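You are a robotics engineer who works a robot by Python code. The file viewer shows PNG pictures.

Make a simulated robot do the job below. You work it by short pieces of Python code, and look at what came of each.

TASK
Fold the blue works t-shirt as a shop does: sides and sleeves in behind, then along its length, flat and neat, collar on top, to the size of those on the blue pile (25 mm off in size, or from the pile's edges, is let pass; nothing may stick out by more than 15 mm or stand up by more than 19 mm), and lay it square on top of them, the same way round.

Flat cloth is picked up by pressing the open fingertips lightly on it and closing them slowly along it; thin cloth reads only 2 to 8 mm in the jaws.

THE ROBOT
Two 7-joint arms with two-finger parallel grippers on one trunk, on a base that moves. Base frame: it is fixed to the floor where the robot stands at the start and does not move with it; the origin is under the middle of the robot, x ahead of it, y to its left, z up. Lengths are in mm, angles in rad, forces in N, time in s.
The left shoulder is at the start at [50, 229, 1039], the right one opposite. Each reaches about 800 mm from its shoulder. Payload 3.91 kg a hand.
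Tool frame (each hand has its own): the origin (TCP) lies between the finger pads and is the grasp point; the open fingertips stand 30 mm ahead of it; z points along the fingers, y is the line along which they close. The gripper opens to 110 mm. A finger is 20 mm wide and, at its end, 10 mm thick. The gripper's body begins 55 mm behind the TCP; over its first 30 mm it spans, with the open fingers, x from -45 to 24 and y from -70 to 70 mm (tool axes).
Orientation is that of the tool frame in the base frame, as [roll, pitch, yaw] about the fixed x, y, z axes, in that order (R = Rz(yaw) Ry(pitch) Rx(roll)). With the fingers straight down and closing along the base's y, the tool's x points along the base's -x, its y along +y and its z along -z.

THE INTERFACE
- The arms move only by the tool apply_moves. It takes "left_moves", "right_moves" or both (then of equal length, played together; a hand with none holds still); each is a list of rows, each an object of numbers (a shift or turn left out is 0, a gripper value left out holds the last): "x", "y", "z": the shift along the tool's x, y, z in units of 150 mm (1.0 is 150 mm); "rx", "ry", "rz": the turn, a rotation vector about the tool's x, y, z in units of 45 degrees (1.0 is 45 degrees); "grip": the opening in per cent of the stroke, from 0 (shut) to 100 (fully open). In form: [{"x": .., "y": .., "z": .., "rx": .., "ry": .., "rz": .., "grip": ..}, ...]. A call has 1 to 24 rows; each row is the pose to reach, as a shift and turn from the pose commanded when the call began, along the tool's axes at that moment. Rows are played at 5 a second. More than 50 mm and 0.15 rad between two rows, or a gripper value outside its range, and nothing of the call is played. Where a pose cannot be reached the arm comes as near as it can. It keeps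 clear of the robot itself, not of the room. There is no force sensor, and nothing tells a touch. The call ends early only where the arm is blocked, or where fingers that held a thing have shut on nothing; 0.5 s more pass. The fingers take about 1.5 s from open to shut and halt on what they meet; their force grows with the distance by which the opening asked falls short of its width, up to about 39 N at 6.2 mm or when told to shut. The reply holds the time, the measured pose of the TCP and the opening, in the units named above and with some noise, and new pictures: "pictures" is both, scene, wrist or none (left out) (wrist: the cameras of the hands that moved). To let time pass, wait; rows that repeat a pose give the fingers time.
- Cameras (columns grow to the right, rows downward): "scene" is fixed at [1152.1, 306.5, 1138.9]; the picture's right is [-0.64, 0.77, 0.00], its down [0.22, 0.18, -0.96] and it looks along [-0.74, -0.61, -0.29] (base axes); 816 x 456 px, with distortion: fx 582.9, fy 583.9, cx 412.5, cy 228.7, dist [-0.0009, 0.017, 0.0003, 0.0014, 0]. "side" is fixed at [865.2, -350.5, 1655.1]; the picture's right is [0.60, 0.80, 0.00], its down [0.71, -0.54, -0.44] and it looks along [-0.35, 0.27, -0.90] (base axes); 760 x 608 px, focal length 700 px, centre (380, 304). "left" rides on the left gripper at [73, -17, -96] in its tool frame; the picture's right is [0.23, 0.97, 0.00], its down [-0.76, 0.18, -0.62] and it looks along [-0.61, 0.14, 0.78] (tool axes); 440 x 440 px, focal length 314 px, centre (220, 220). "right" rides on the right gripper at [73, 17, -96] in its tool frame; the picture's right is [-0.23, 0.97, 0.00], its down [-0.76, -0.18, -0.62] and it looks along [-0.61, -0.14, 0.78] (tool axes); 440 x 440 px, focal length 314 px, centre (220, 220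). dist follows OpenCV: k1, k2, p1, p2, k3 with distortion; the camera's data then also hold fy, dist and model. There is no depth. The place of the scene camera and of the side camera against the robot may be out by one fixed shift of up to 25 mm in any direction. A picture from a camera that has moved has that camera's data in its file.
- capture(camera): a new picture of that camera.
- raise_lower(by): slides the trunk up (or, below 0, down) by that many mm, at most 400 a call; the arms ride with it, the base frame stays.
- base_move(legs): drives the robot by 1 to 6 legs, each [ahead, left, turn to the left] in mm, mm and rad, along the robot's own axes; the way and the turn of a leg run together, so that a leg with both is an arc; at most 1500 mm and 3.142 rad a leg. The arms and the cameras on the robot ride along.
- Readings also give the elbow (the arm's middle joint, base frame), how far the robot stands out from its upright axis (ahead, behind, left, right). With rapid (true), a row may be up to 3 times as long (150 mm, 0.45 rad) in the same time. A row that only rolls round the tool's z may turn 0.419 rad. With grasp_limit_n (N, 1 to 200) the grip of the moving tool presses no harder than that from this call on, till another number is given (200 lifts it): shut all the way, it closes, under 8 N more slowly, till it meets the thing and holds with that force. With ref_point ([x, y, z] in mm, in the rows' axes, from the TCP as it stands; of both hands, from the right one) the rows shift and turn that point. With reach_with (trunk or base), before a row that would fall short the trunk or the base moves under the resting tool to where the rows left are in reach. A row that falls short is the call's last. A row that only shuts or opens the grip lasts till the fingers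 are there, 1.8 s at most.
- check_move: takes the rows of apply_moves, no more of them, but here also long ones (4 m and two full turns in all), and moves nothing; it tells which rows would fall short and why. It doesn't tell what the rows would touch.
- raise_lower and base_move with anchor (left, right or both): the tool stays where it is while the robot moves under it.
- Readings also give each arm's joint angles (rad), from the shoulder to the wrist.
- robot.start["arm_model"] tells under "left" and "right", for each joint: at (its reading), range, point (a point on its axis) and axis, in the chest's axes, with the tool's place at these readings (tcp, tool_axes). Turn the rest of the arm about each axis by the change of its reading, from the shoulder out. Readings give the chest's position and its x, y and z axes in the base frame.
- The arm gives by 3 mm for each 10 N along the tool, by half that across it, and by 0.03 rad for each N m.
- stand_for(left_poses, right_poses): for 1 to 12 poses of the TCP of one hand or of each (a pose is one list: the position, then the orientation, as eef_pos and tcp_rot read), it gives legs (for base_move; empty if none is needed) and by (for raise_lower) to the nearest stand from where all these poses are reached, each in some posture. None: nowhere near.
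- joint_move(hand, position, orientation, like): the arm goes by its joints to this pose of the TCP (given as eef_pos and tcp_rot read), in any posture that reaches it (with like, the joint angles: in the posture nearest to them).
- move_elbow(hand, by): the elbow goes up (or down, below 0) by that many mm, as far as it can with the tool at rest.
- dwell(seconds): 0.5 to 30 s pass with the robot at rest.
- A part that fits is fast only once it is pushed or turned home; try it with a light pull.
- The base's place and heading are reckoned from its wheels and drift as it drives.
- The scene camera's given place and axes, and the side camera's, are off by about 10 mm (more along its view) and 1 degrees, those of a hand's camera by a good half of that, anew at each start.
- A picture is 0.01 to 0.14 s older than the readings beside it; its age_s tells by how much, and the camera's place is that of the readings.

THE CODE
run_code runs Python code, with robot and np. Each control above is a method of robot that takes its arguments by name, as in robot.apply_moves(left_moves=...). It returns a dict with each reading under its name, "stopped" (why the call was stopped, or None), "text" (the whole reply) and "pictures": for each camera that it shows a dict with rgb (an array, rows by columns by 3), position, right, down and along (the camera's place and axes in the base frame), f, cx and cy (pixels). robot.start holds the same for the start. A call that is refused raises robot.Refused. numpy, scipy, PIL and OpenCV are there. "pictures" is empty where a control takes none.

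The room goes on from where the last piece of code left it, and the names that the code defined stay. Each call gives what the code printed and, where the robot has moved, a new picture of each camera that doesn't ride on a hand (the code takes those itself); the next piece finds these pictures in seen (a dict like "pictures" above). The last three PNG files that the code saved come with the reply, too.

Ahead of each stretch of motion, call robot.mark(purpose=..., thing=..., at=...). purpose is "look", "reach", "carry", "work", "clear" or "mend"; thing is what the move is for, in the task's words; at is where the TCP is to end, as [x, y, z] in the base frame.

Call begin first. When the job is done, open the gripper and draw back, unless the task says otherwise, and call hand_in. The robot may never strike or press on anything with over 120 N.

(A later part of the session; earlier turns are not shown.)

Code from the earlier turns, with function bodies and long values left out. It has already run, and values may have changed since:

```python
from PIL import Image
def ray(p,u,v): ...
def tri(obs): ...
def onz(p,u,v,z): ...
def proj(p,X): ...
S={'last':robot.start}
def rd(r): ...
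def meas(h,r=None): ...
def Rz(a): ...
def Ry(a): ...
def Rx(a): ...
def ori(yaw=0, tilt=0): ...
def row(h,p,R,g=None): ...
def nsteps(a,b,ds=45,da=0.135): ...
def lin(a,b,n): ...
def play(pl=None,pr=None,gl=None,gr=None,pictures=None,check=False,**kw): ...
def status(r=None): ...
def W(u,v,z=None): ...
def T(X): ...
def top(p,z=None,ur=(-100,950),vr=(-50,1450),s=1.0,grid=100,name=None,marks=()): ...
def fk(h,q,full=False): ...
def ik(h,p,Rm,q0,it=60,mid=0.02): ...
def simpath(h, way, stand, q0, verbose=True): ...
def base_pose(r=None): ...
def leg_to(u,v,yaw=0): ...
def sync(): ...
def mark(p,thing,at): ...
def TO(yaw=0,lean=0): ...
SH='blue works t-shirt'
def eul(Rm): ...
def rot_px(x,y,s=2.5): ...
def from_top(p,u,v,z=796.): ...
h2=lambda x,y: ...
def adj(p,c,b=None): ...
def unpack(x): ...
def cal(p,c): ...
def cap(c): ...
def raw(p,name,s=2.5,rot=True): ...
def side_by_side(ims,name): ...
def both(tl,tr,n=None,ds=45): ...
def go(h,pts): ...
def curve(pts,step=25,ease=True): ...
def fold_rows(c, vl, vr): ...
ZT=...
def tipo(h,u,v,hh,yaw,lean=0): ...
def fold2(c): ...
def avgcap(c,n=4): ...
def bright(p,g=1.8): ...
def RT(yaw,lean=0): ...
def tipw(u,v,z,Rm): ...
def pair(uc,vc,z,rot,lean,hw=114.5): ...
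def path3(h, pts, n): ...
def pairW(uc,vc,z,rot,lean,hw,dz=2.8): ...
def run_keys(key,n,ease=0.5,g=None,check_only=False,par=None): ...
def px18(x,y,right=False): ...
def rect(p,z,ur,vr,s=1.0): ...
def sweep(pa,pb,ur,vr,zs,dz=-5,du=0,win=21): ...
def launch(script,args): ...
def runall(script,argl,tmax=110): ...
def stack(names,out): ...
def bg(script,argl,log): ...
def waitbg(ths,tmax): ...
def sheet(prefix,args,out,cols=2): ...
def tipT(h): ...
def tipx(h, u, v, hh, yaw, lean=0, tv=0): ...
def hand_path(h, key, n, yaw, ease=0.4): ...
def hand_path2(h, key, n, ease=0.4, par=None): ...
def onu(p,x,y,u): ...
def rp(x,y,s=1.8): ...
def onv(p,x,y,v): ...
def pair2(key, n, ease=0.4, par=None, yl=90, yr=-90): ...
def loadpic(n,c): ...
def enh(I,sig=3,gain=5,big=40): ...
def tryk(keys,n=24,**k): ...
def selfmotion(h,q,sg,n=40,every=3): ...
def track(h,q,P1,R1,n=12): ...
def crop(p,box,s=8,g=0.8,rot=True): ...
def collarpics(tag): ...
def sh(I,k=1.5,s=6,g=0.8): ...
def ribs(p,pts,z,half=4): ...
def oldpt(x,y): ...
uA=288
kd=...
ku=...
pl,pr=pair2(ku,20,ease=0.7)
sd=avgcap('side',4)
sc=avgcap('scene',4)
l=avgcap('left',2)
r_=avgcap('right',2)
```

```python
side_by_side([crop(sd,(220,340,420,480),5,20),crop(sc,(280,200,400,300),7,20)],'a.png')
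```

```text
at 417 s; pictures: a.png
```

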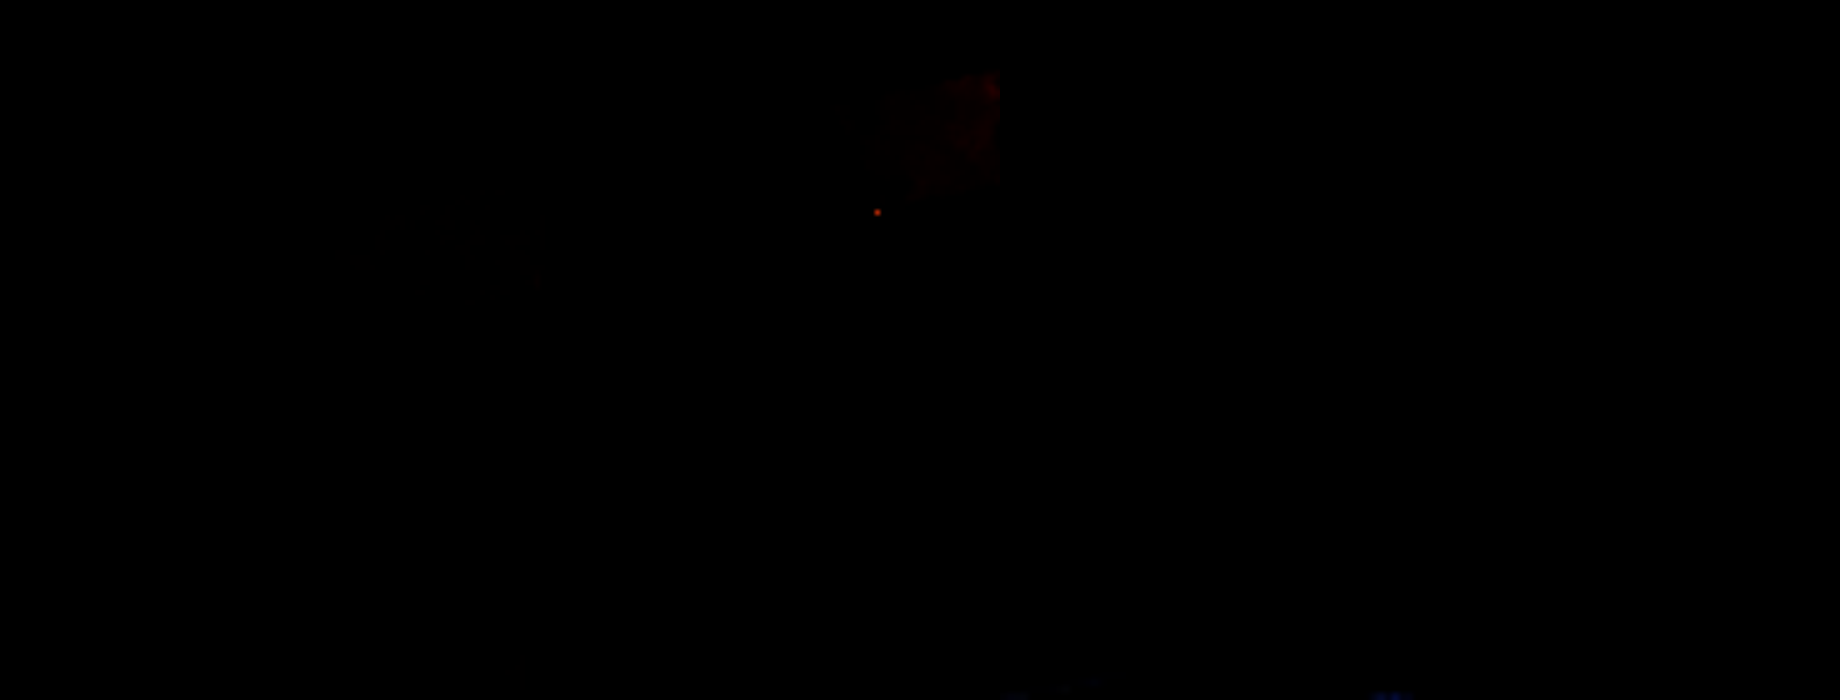

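```python
side_by_side([crop(sd,(220,340,420,480),5,0.6),crop(sc,(280,200,400,300),7,0.6)],'a.png')
for a,b in [((297,441),(324,279)),((375,372),(365,252)),((141,456),(295,232))]:
    X,e=tri([(sd,*a),(sc,*b)]);print(T(X),e)
```

```text
[145.1 229.3 829. ] [3.8, 3.8]
[121.2 334.2 898.8] [3.8, 3.8]
[121.4  53.2 853. ] [0.4, 0.4]
at 417 s; pictures: a.png
```

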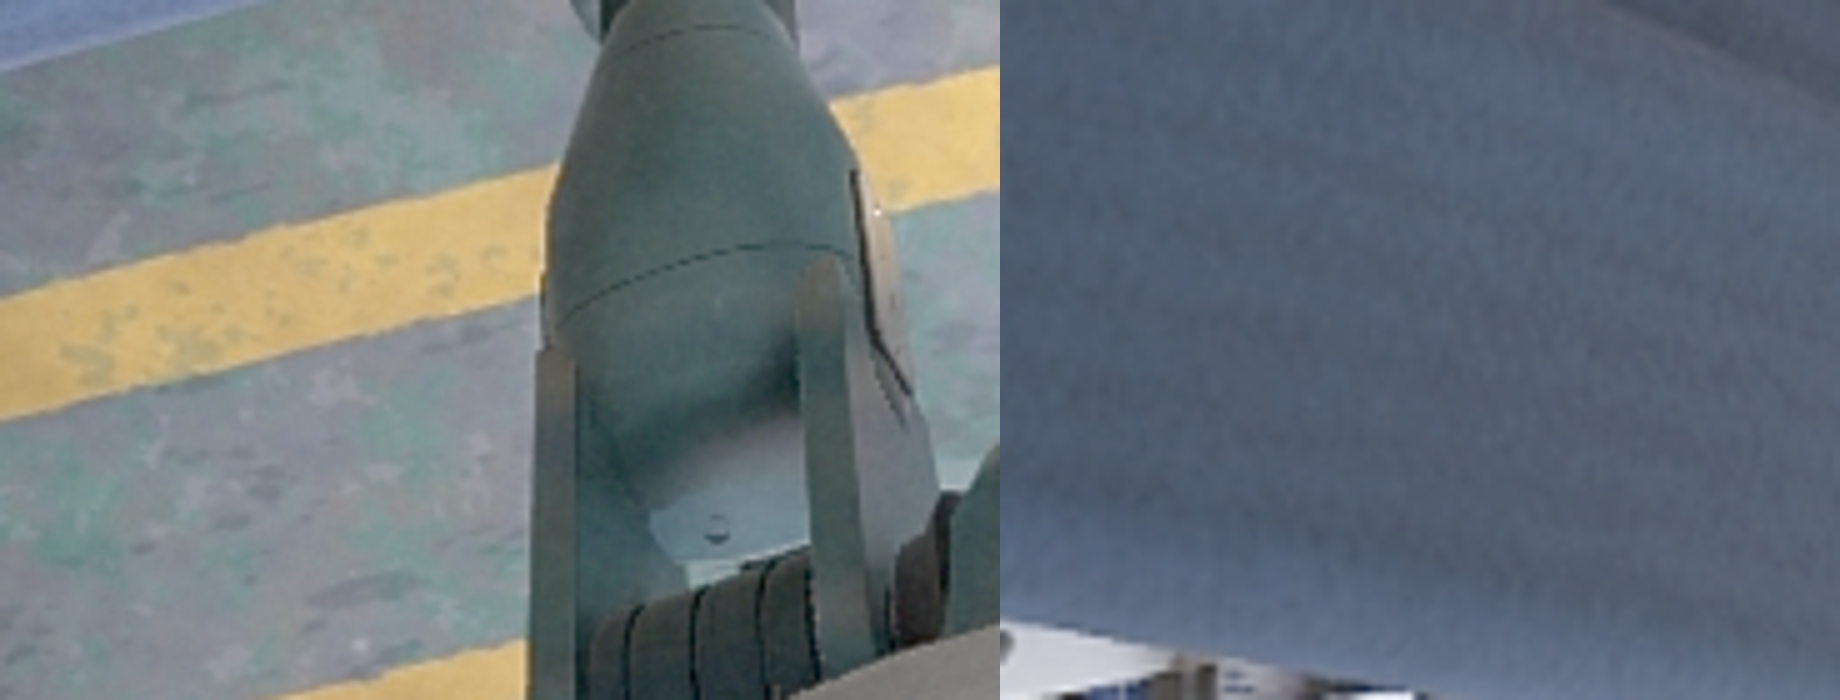

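```python
kk=[(100,240,0,712,96),(60,243,-3,712,96),(30,238,-6,712,96)]
kd=[(30,238,-6,712,96),(36,224,-6,712,96),(68,215,-6,712,96),(120,178,-6,712,96),(180,122,-6,712,96),(235,68,-6,712,96),(272,30,-6,712,96)]
print(tryk(kk,6,ease=0.7),'||',tryk(kk+kd[1:],24,ease=0))
pl,pr=pair2(kk,6,ease=0.7)
r=play(pl,pr,0,0);status()
sd=avgcap('side',4);sc=avgcap('scene',4)
side_by_side([crop(sd,(120,300,420,500),3.5,0.6,False),crop(sc,(280,130,460,330),3.5,0.6,False)],'a.png')
```

```text
every row is in reach || every row is in reach
left [ 676.7  196.5 1070.7] err [ 0.  -0.2 -0.5] ang 0.0 grip 4.3 q [1.557, 1.662, -1.618, 2.302, -1.548, 1.607, -0.927] elb [515.0, 429.8, 1274.1]
right [ 466.5 -381.6 1070.4] err [ 0.5  0.5 -0.7] ang 0.003 grip 3.5 q [1.23, 1.211, -1.272, 2.447, -1.569, 1.682, -0.351] elb [275.1, -602.0, 1237.9]
t 418.5 base [289.4, -60.9, -0.35] chest [290.0, -62.1, 1275.2]
at 420 s; pictures: scene, side, a.png
```

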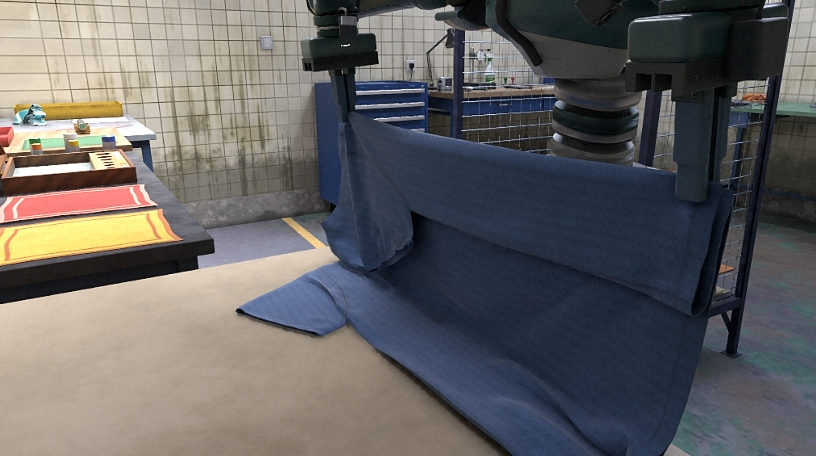

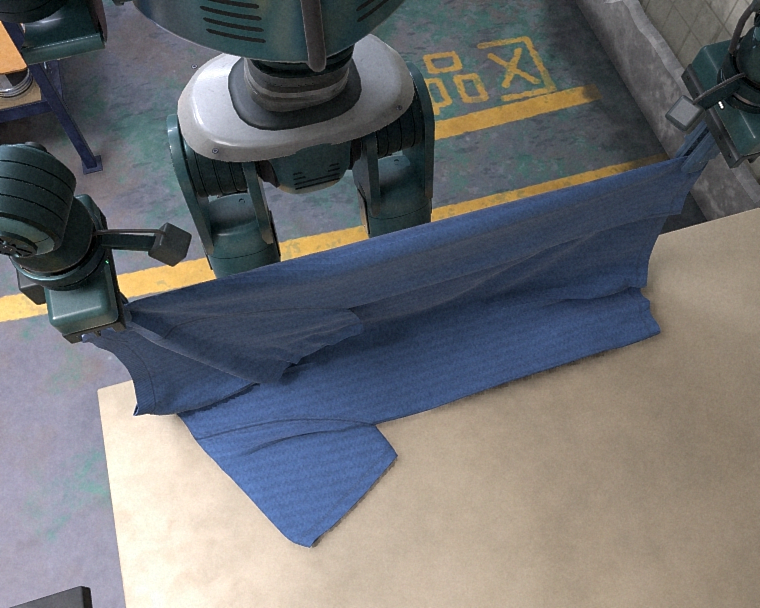

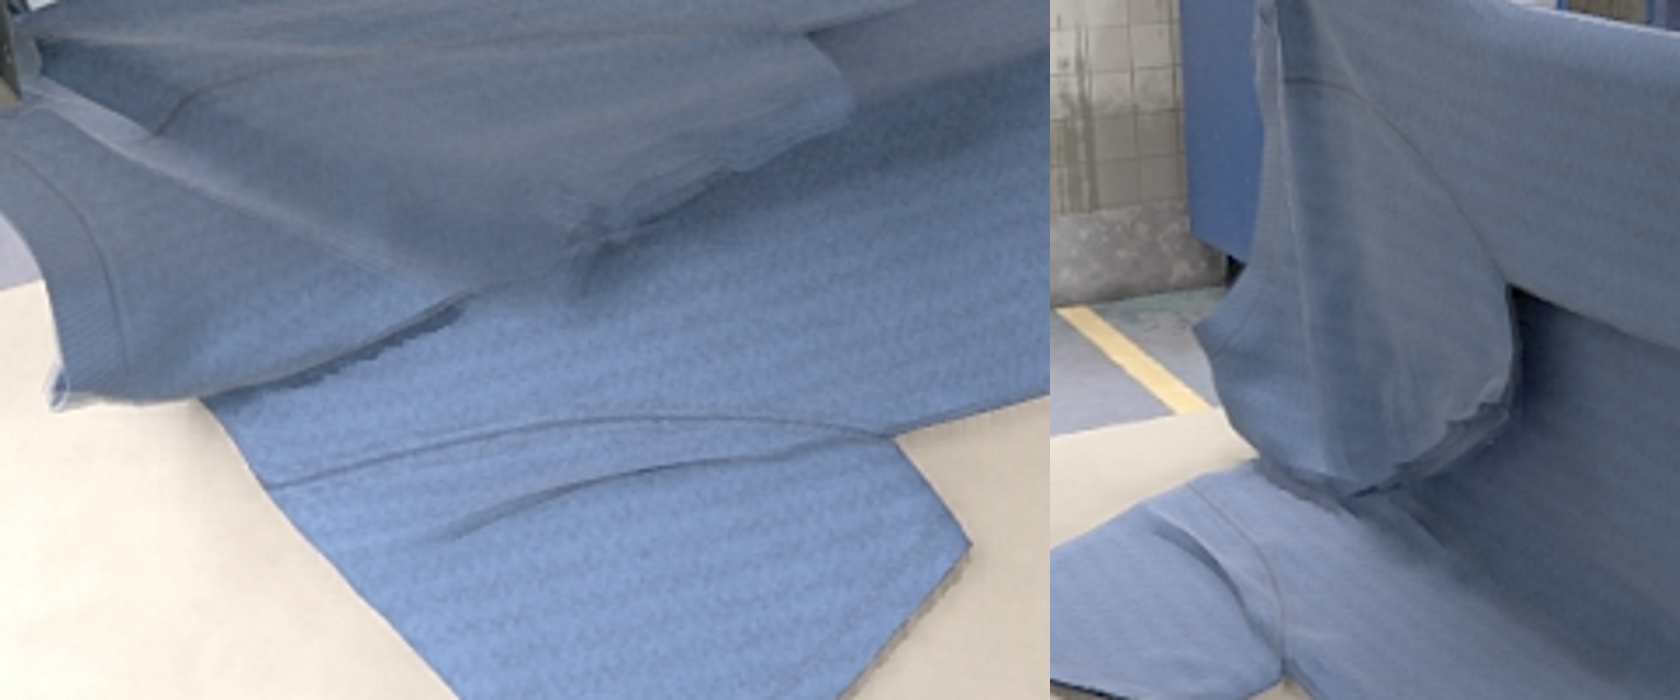

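```python
mark('work',SH,W(300,404,843))
kd=[(30,238,-6,712,96),(40,226,-6,712,96),(72,215,-6,712,96),(120,172,-6,712,96),(180,112,-6,712,96),(235,58,-6,712,96),(268,29,-6,712,96)]
pl,pr=pair2(kd,20,ease=0.5)
print(play(pl,pr,0,0,check=True))
r=play(pl,pr,0,0);status()
sd=avgcap('side',4);sc=avgcap('scene',4);l=avgcap('left',2);r_=avgcap('right',2)
side_by_side([raw(l,None,1.6),raw(r_,None,1.6)],'b.png')
top(sd,ZT+10,(-20,400),(0,800),1.7,50,'c.png')
```

```text
every row is in reach
left [899.6 115.7 861.6] err [-0.7  0.4 -0.6] ang 0.007 grip 4.3 q [1.241, 0.768, -1.782, 1.025, -1.511, 1.171, -1.307] elb [694.0, 247.9, 1194.2]
right [ 690.7 -463.1  861.2] err [ 1.1  0.4 -0.9] ang 0.005 grip 3.5 q [1.075, 0.583, -1.457, 1.155, -1.833, 1.342, -0.988] elb [429.0, -521.0, 1147.8]
t 424.9 base [289.4, -60.9, -0.35] chest [289.8, -62.0, 1274.7]
at 425 s; pictures: scene, side, b.png, c.png
```

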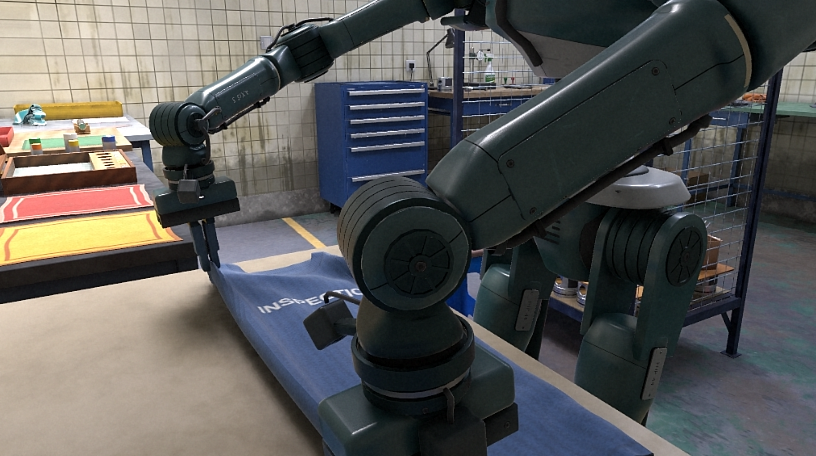

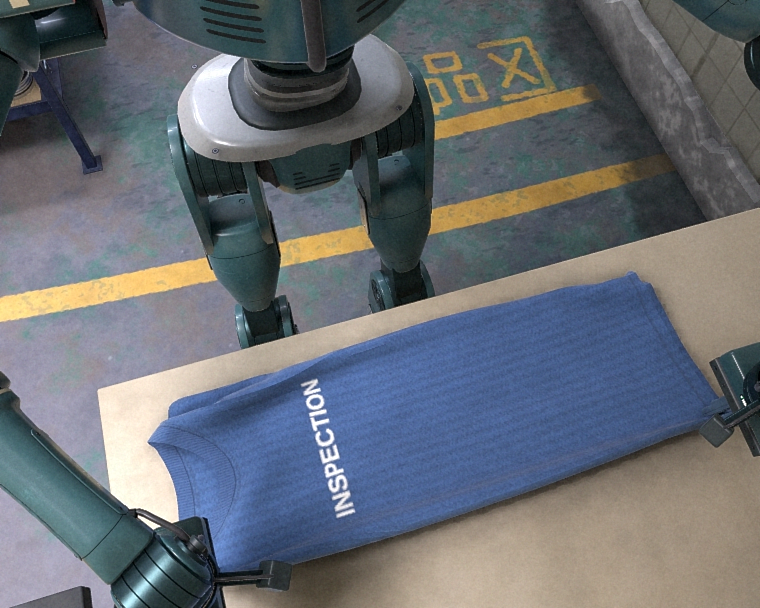

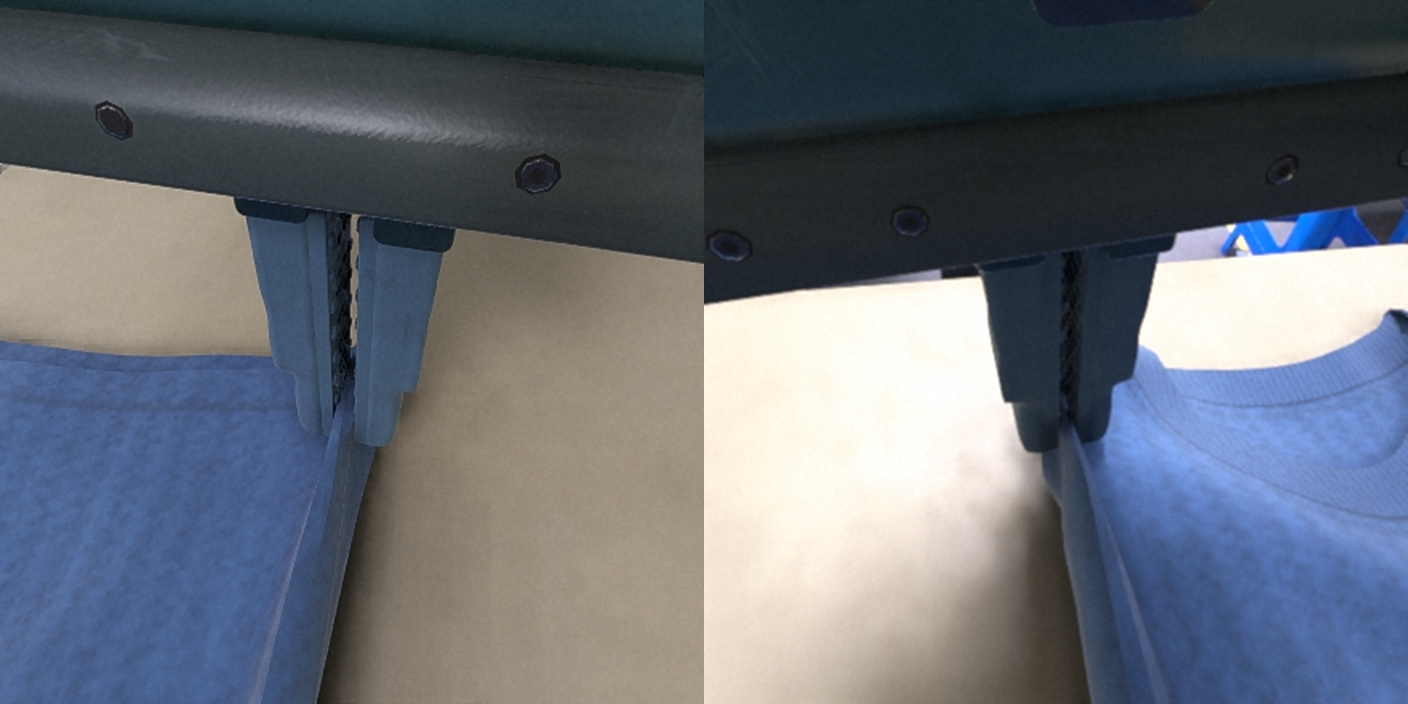

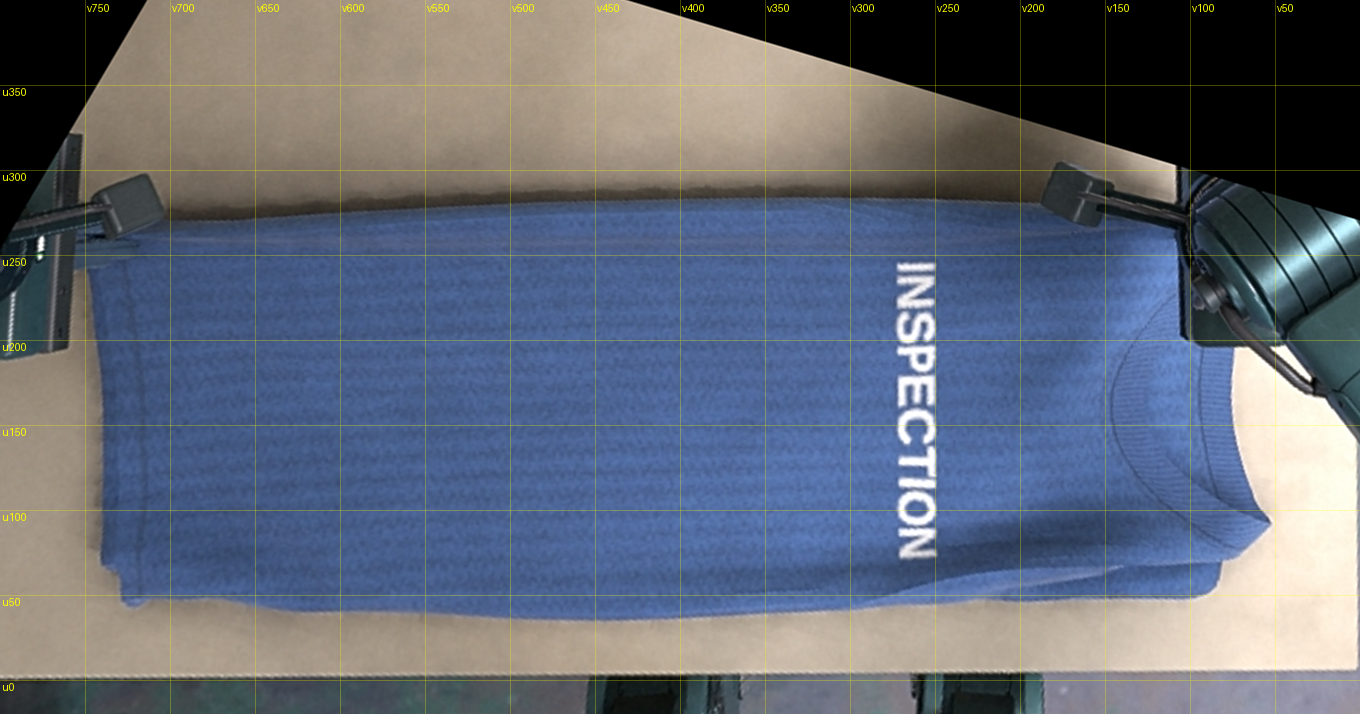

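```python
ke=[(268,29,-6,712,96),(290,17,-6,712,96),(308,12,-5,712,96),(322,11,-4,712,96)]
pl,pr=pair2(ke,8,ease=0.5)
print(play(pl,pr,0,0,check=True))
r=play(pl,pr,0,0);status()
sd=avgcap('side',4);sc=avgcap('scene',4);l=avgcap('left',2);r_=avgcap('right',2)
side_by_side([raw(l,None,1.6),raw(r_,None,1.6)],'b.png')
top(sd,ZT+10,(-20,400),(0,800),1.7,50,'c.png')
```

```text
every row is in reach
left [949.7  96.7 844.6] err [-0.4 -0.5  0.3] ang 0.003 grip 4.3 q [1.185, 0.511, -1.724, 0.541, -1.447, 1.175, -1.539] elb [704.2, 173.1, 1166.0]
right [ 740.7 -481.5  843.9] err [ 1.3  0.1 -0.3] ang 0.005 grip 3.5 q [1.1, 0.377, -1.445, 0.74, -1.813, 1.283, -1.196] elb [474.2, -475.0, 1143.1]
t 427.2 base [289.4, -60.9, -0.35] chest [289.8, -62.1, 1274.7]
at 428 s; pictures: scene, side, b.png, c.png
```

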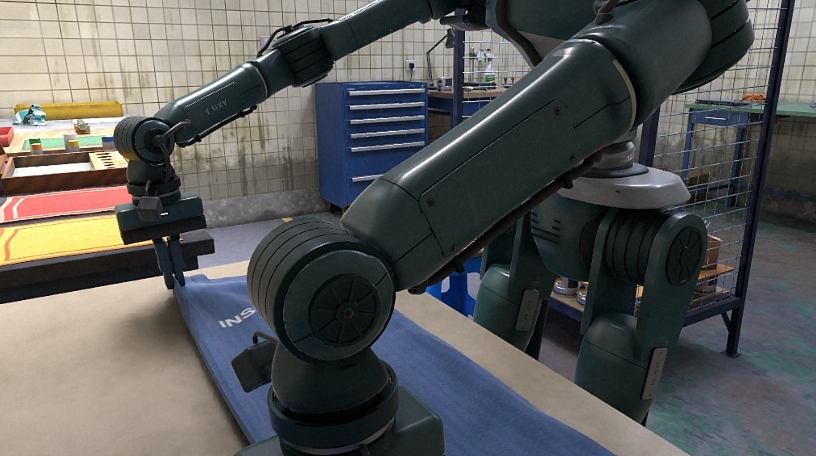

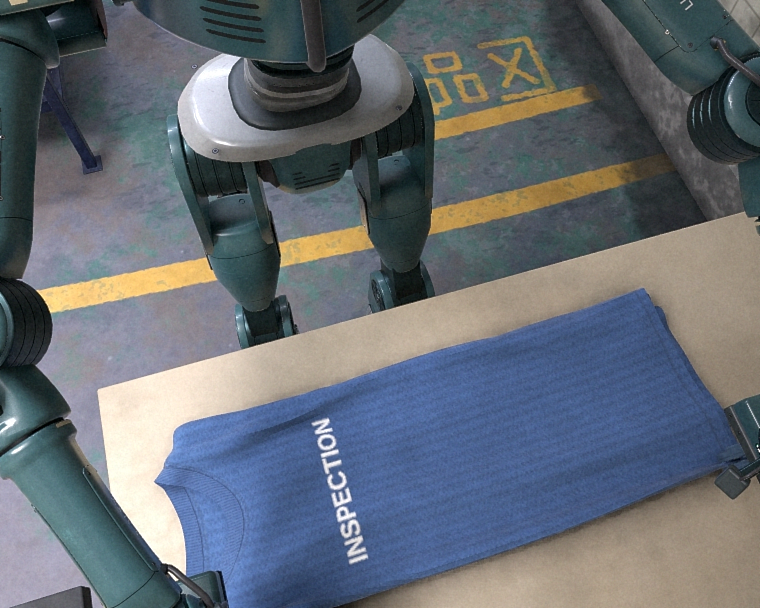

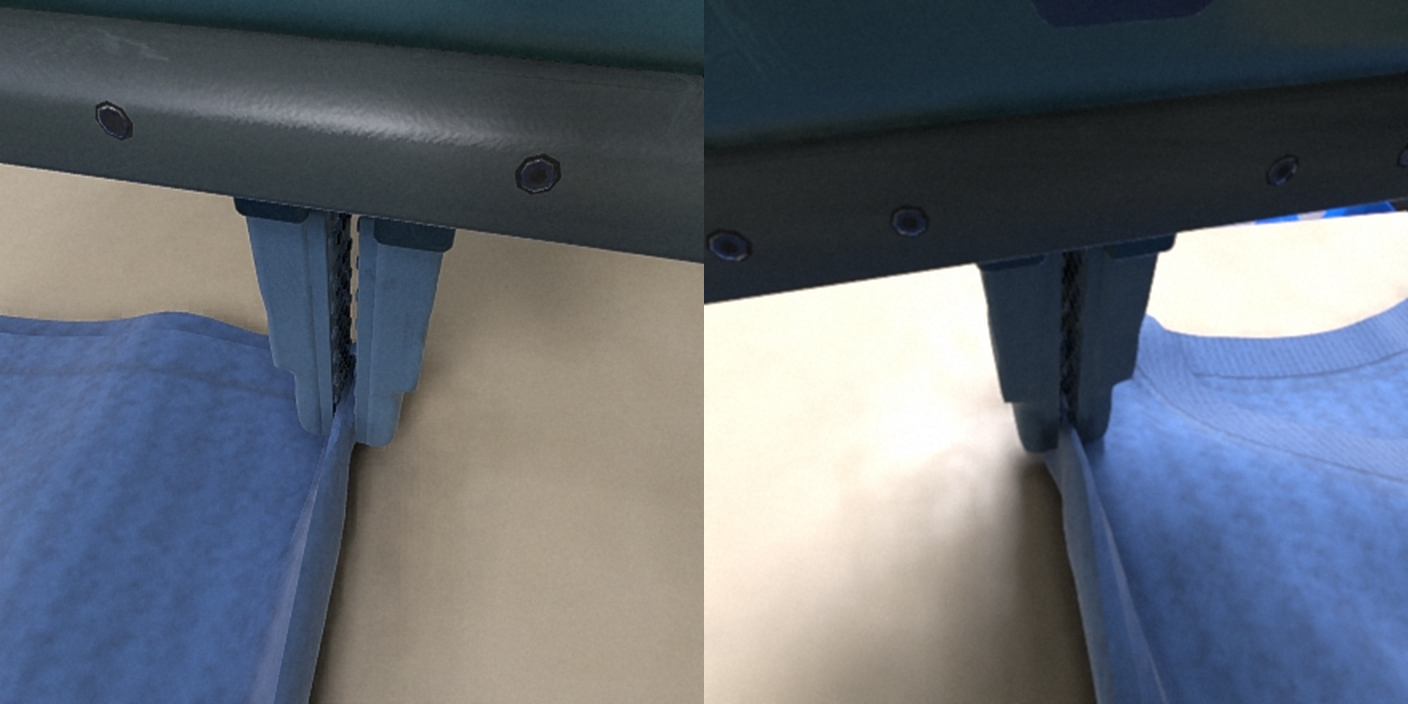

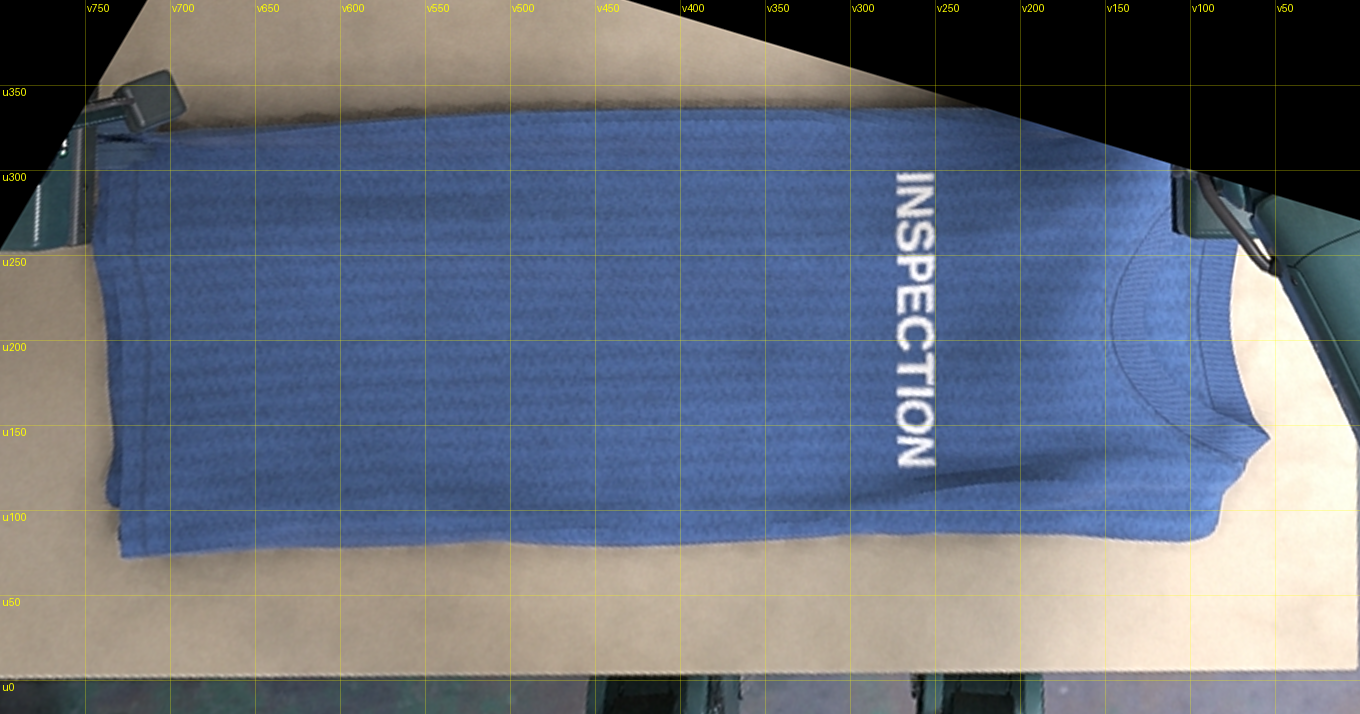

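```python
mark('clear',SH,W(300,404,990))
p0l,p0r=pair2([(322,11,-4,712,96),(322,11,-4,710,98)],2,par=[0,1])
kr=[(322,11,-4,710,98),(334,14,-1,710,98),(343,28,2,710,98),(340,70,3,708,100),(315,125,2,700,108),(285,165,0,690,118)]
pl2,pr2=pair2(kr,11,ease=0.6)
PL=[p0l[0],p0l[1],p0l[1],p0l[1]]+pl2;PR=[p0r[0],p0r[1],p0r[1],p0r[1]]+pr2
G=[0,13,20,24]+[24]*5+[28,34,42,50,55,55]
t=play(PL,PR,G,G,check=True);print(t)
if 'fall short' not in t:
    r=play(PL,PR,G,G);status()
    sd=avgcap('side',5);sc=avgcap('scene',5);l=avgcap('left',2);r_=avgcap('right',2)
    S['afterA']=(sd,sc,l,r_)
    side_by_side([raw(l,None,1.8),raw(r_,None,1.8)],'b.png')
    a=top(r_,ZT+10,(40,400),(0,260),2.6,50);b=top(l,ZT+8,(40,400),(560,820),2.6,50)
    side_by_side([b,a],'a.png')
    top(sd,ZT+10,(-20,400),(0,800),1.7,50,'c.png')
```

```text
every row is in reach
left [906.   90.4 998.1] err [ 0.2  0.5 -0.3] ang 0.002 grip 60.8 q [1.522, 0.913, -1.782, 1.356, -1.548, 1.321, -1.122] elb [687.9, 284.1, 1262.1]
right [ 711.2 -446.9  997.9] err [ 1.   0.7 -0.4] ang 0.007 grip 60.5 q [1.281, 0.674, -1.405, 1.44, -1.798, 1.52, -0.82] elb [427.0, -546.1, 1205.8]
t 436.4 base [289.4, -60.9, -0.35] chest [290.1, -62.2, 1276.3]
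at 436 s; pictures: scene, side, b.png, a.png, c.png
```

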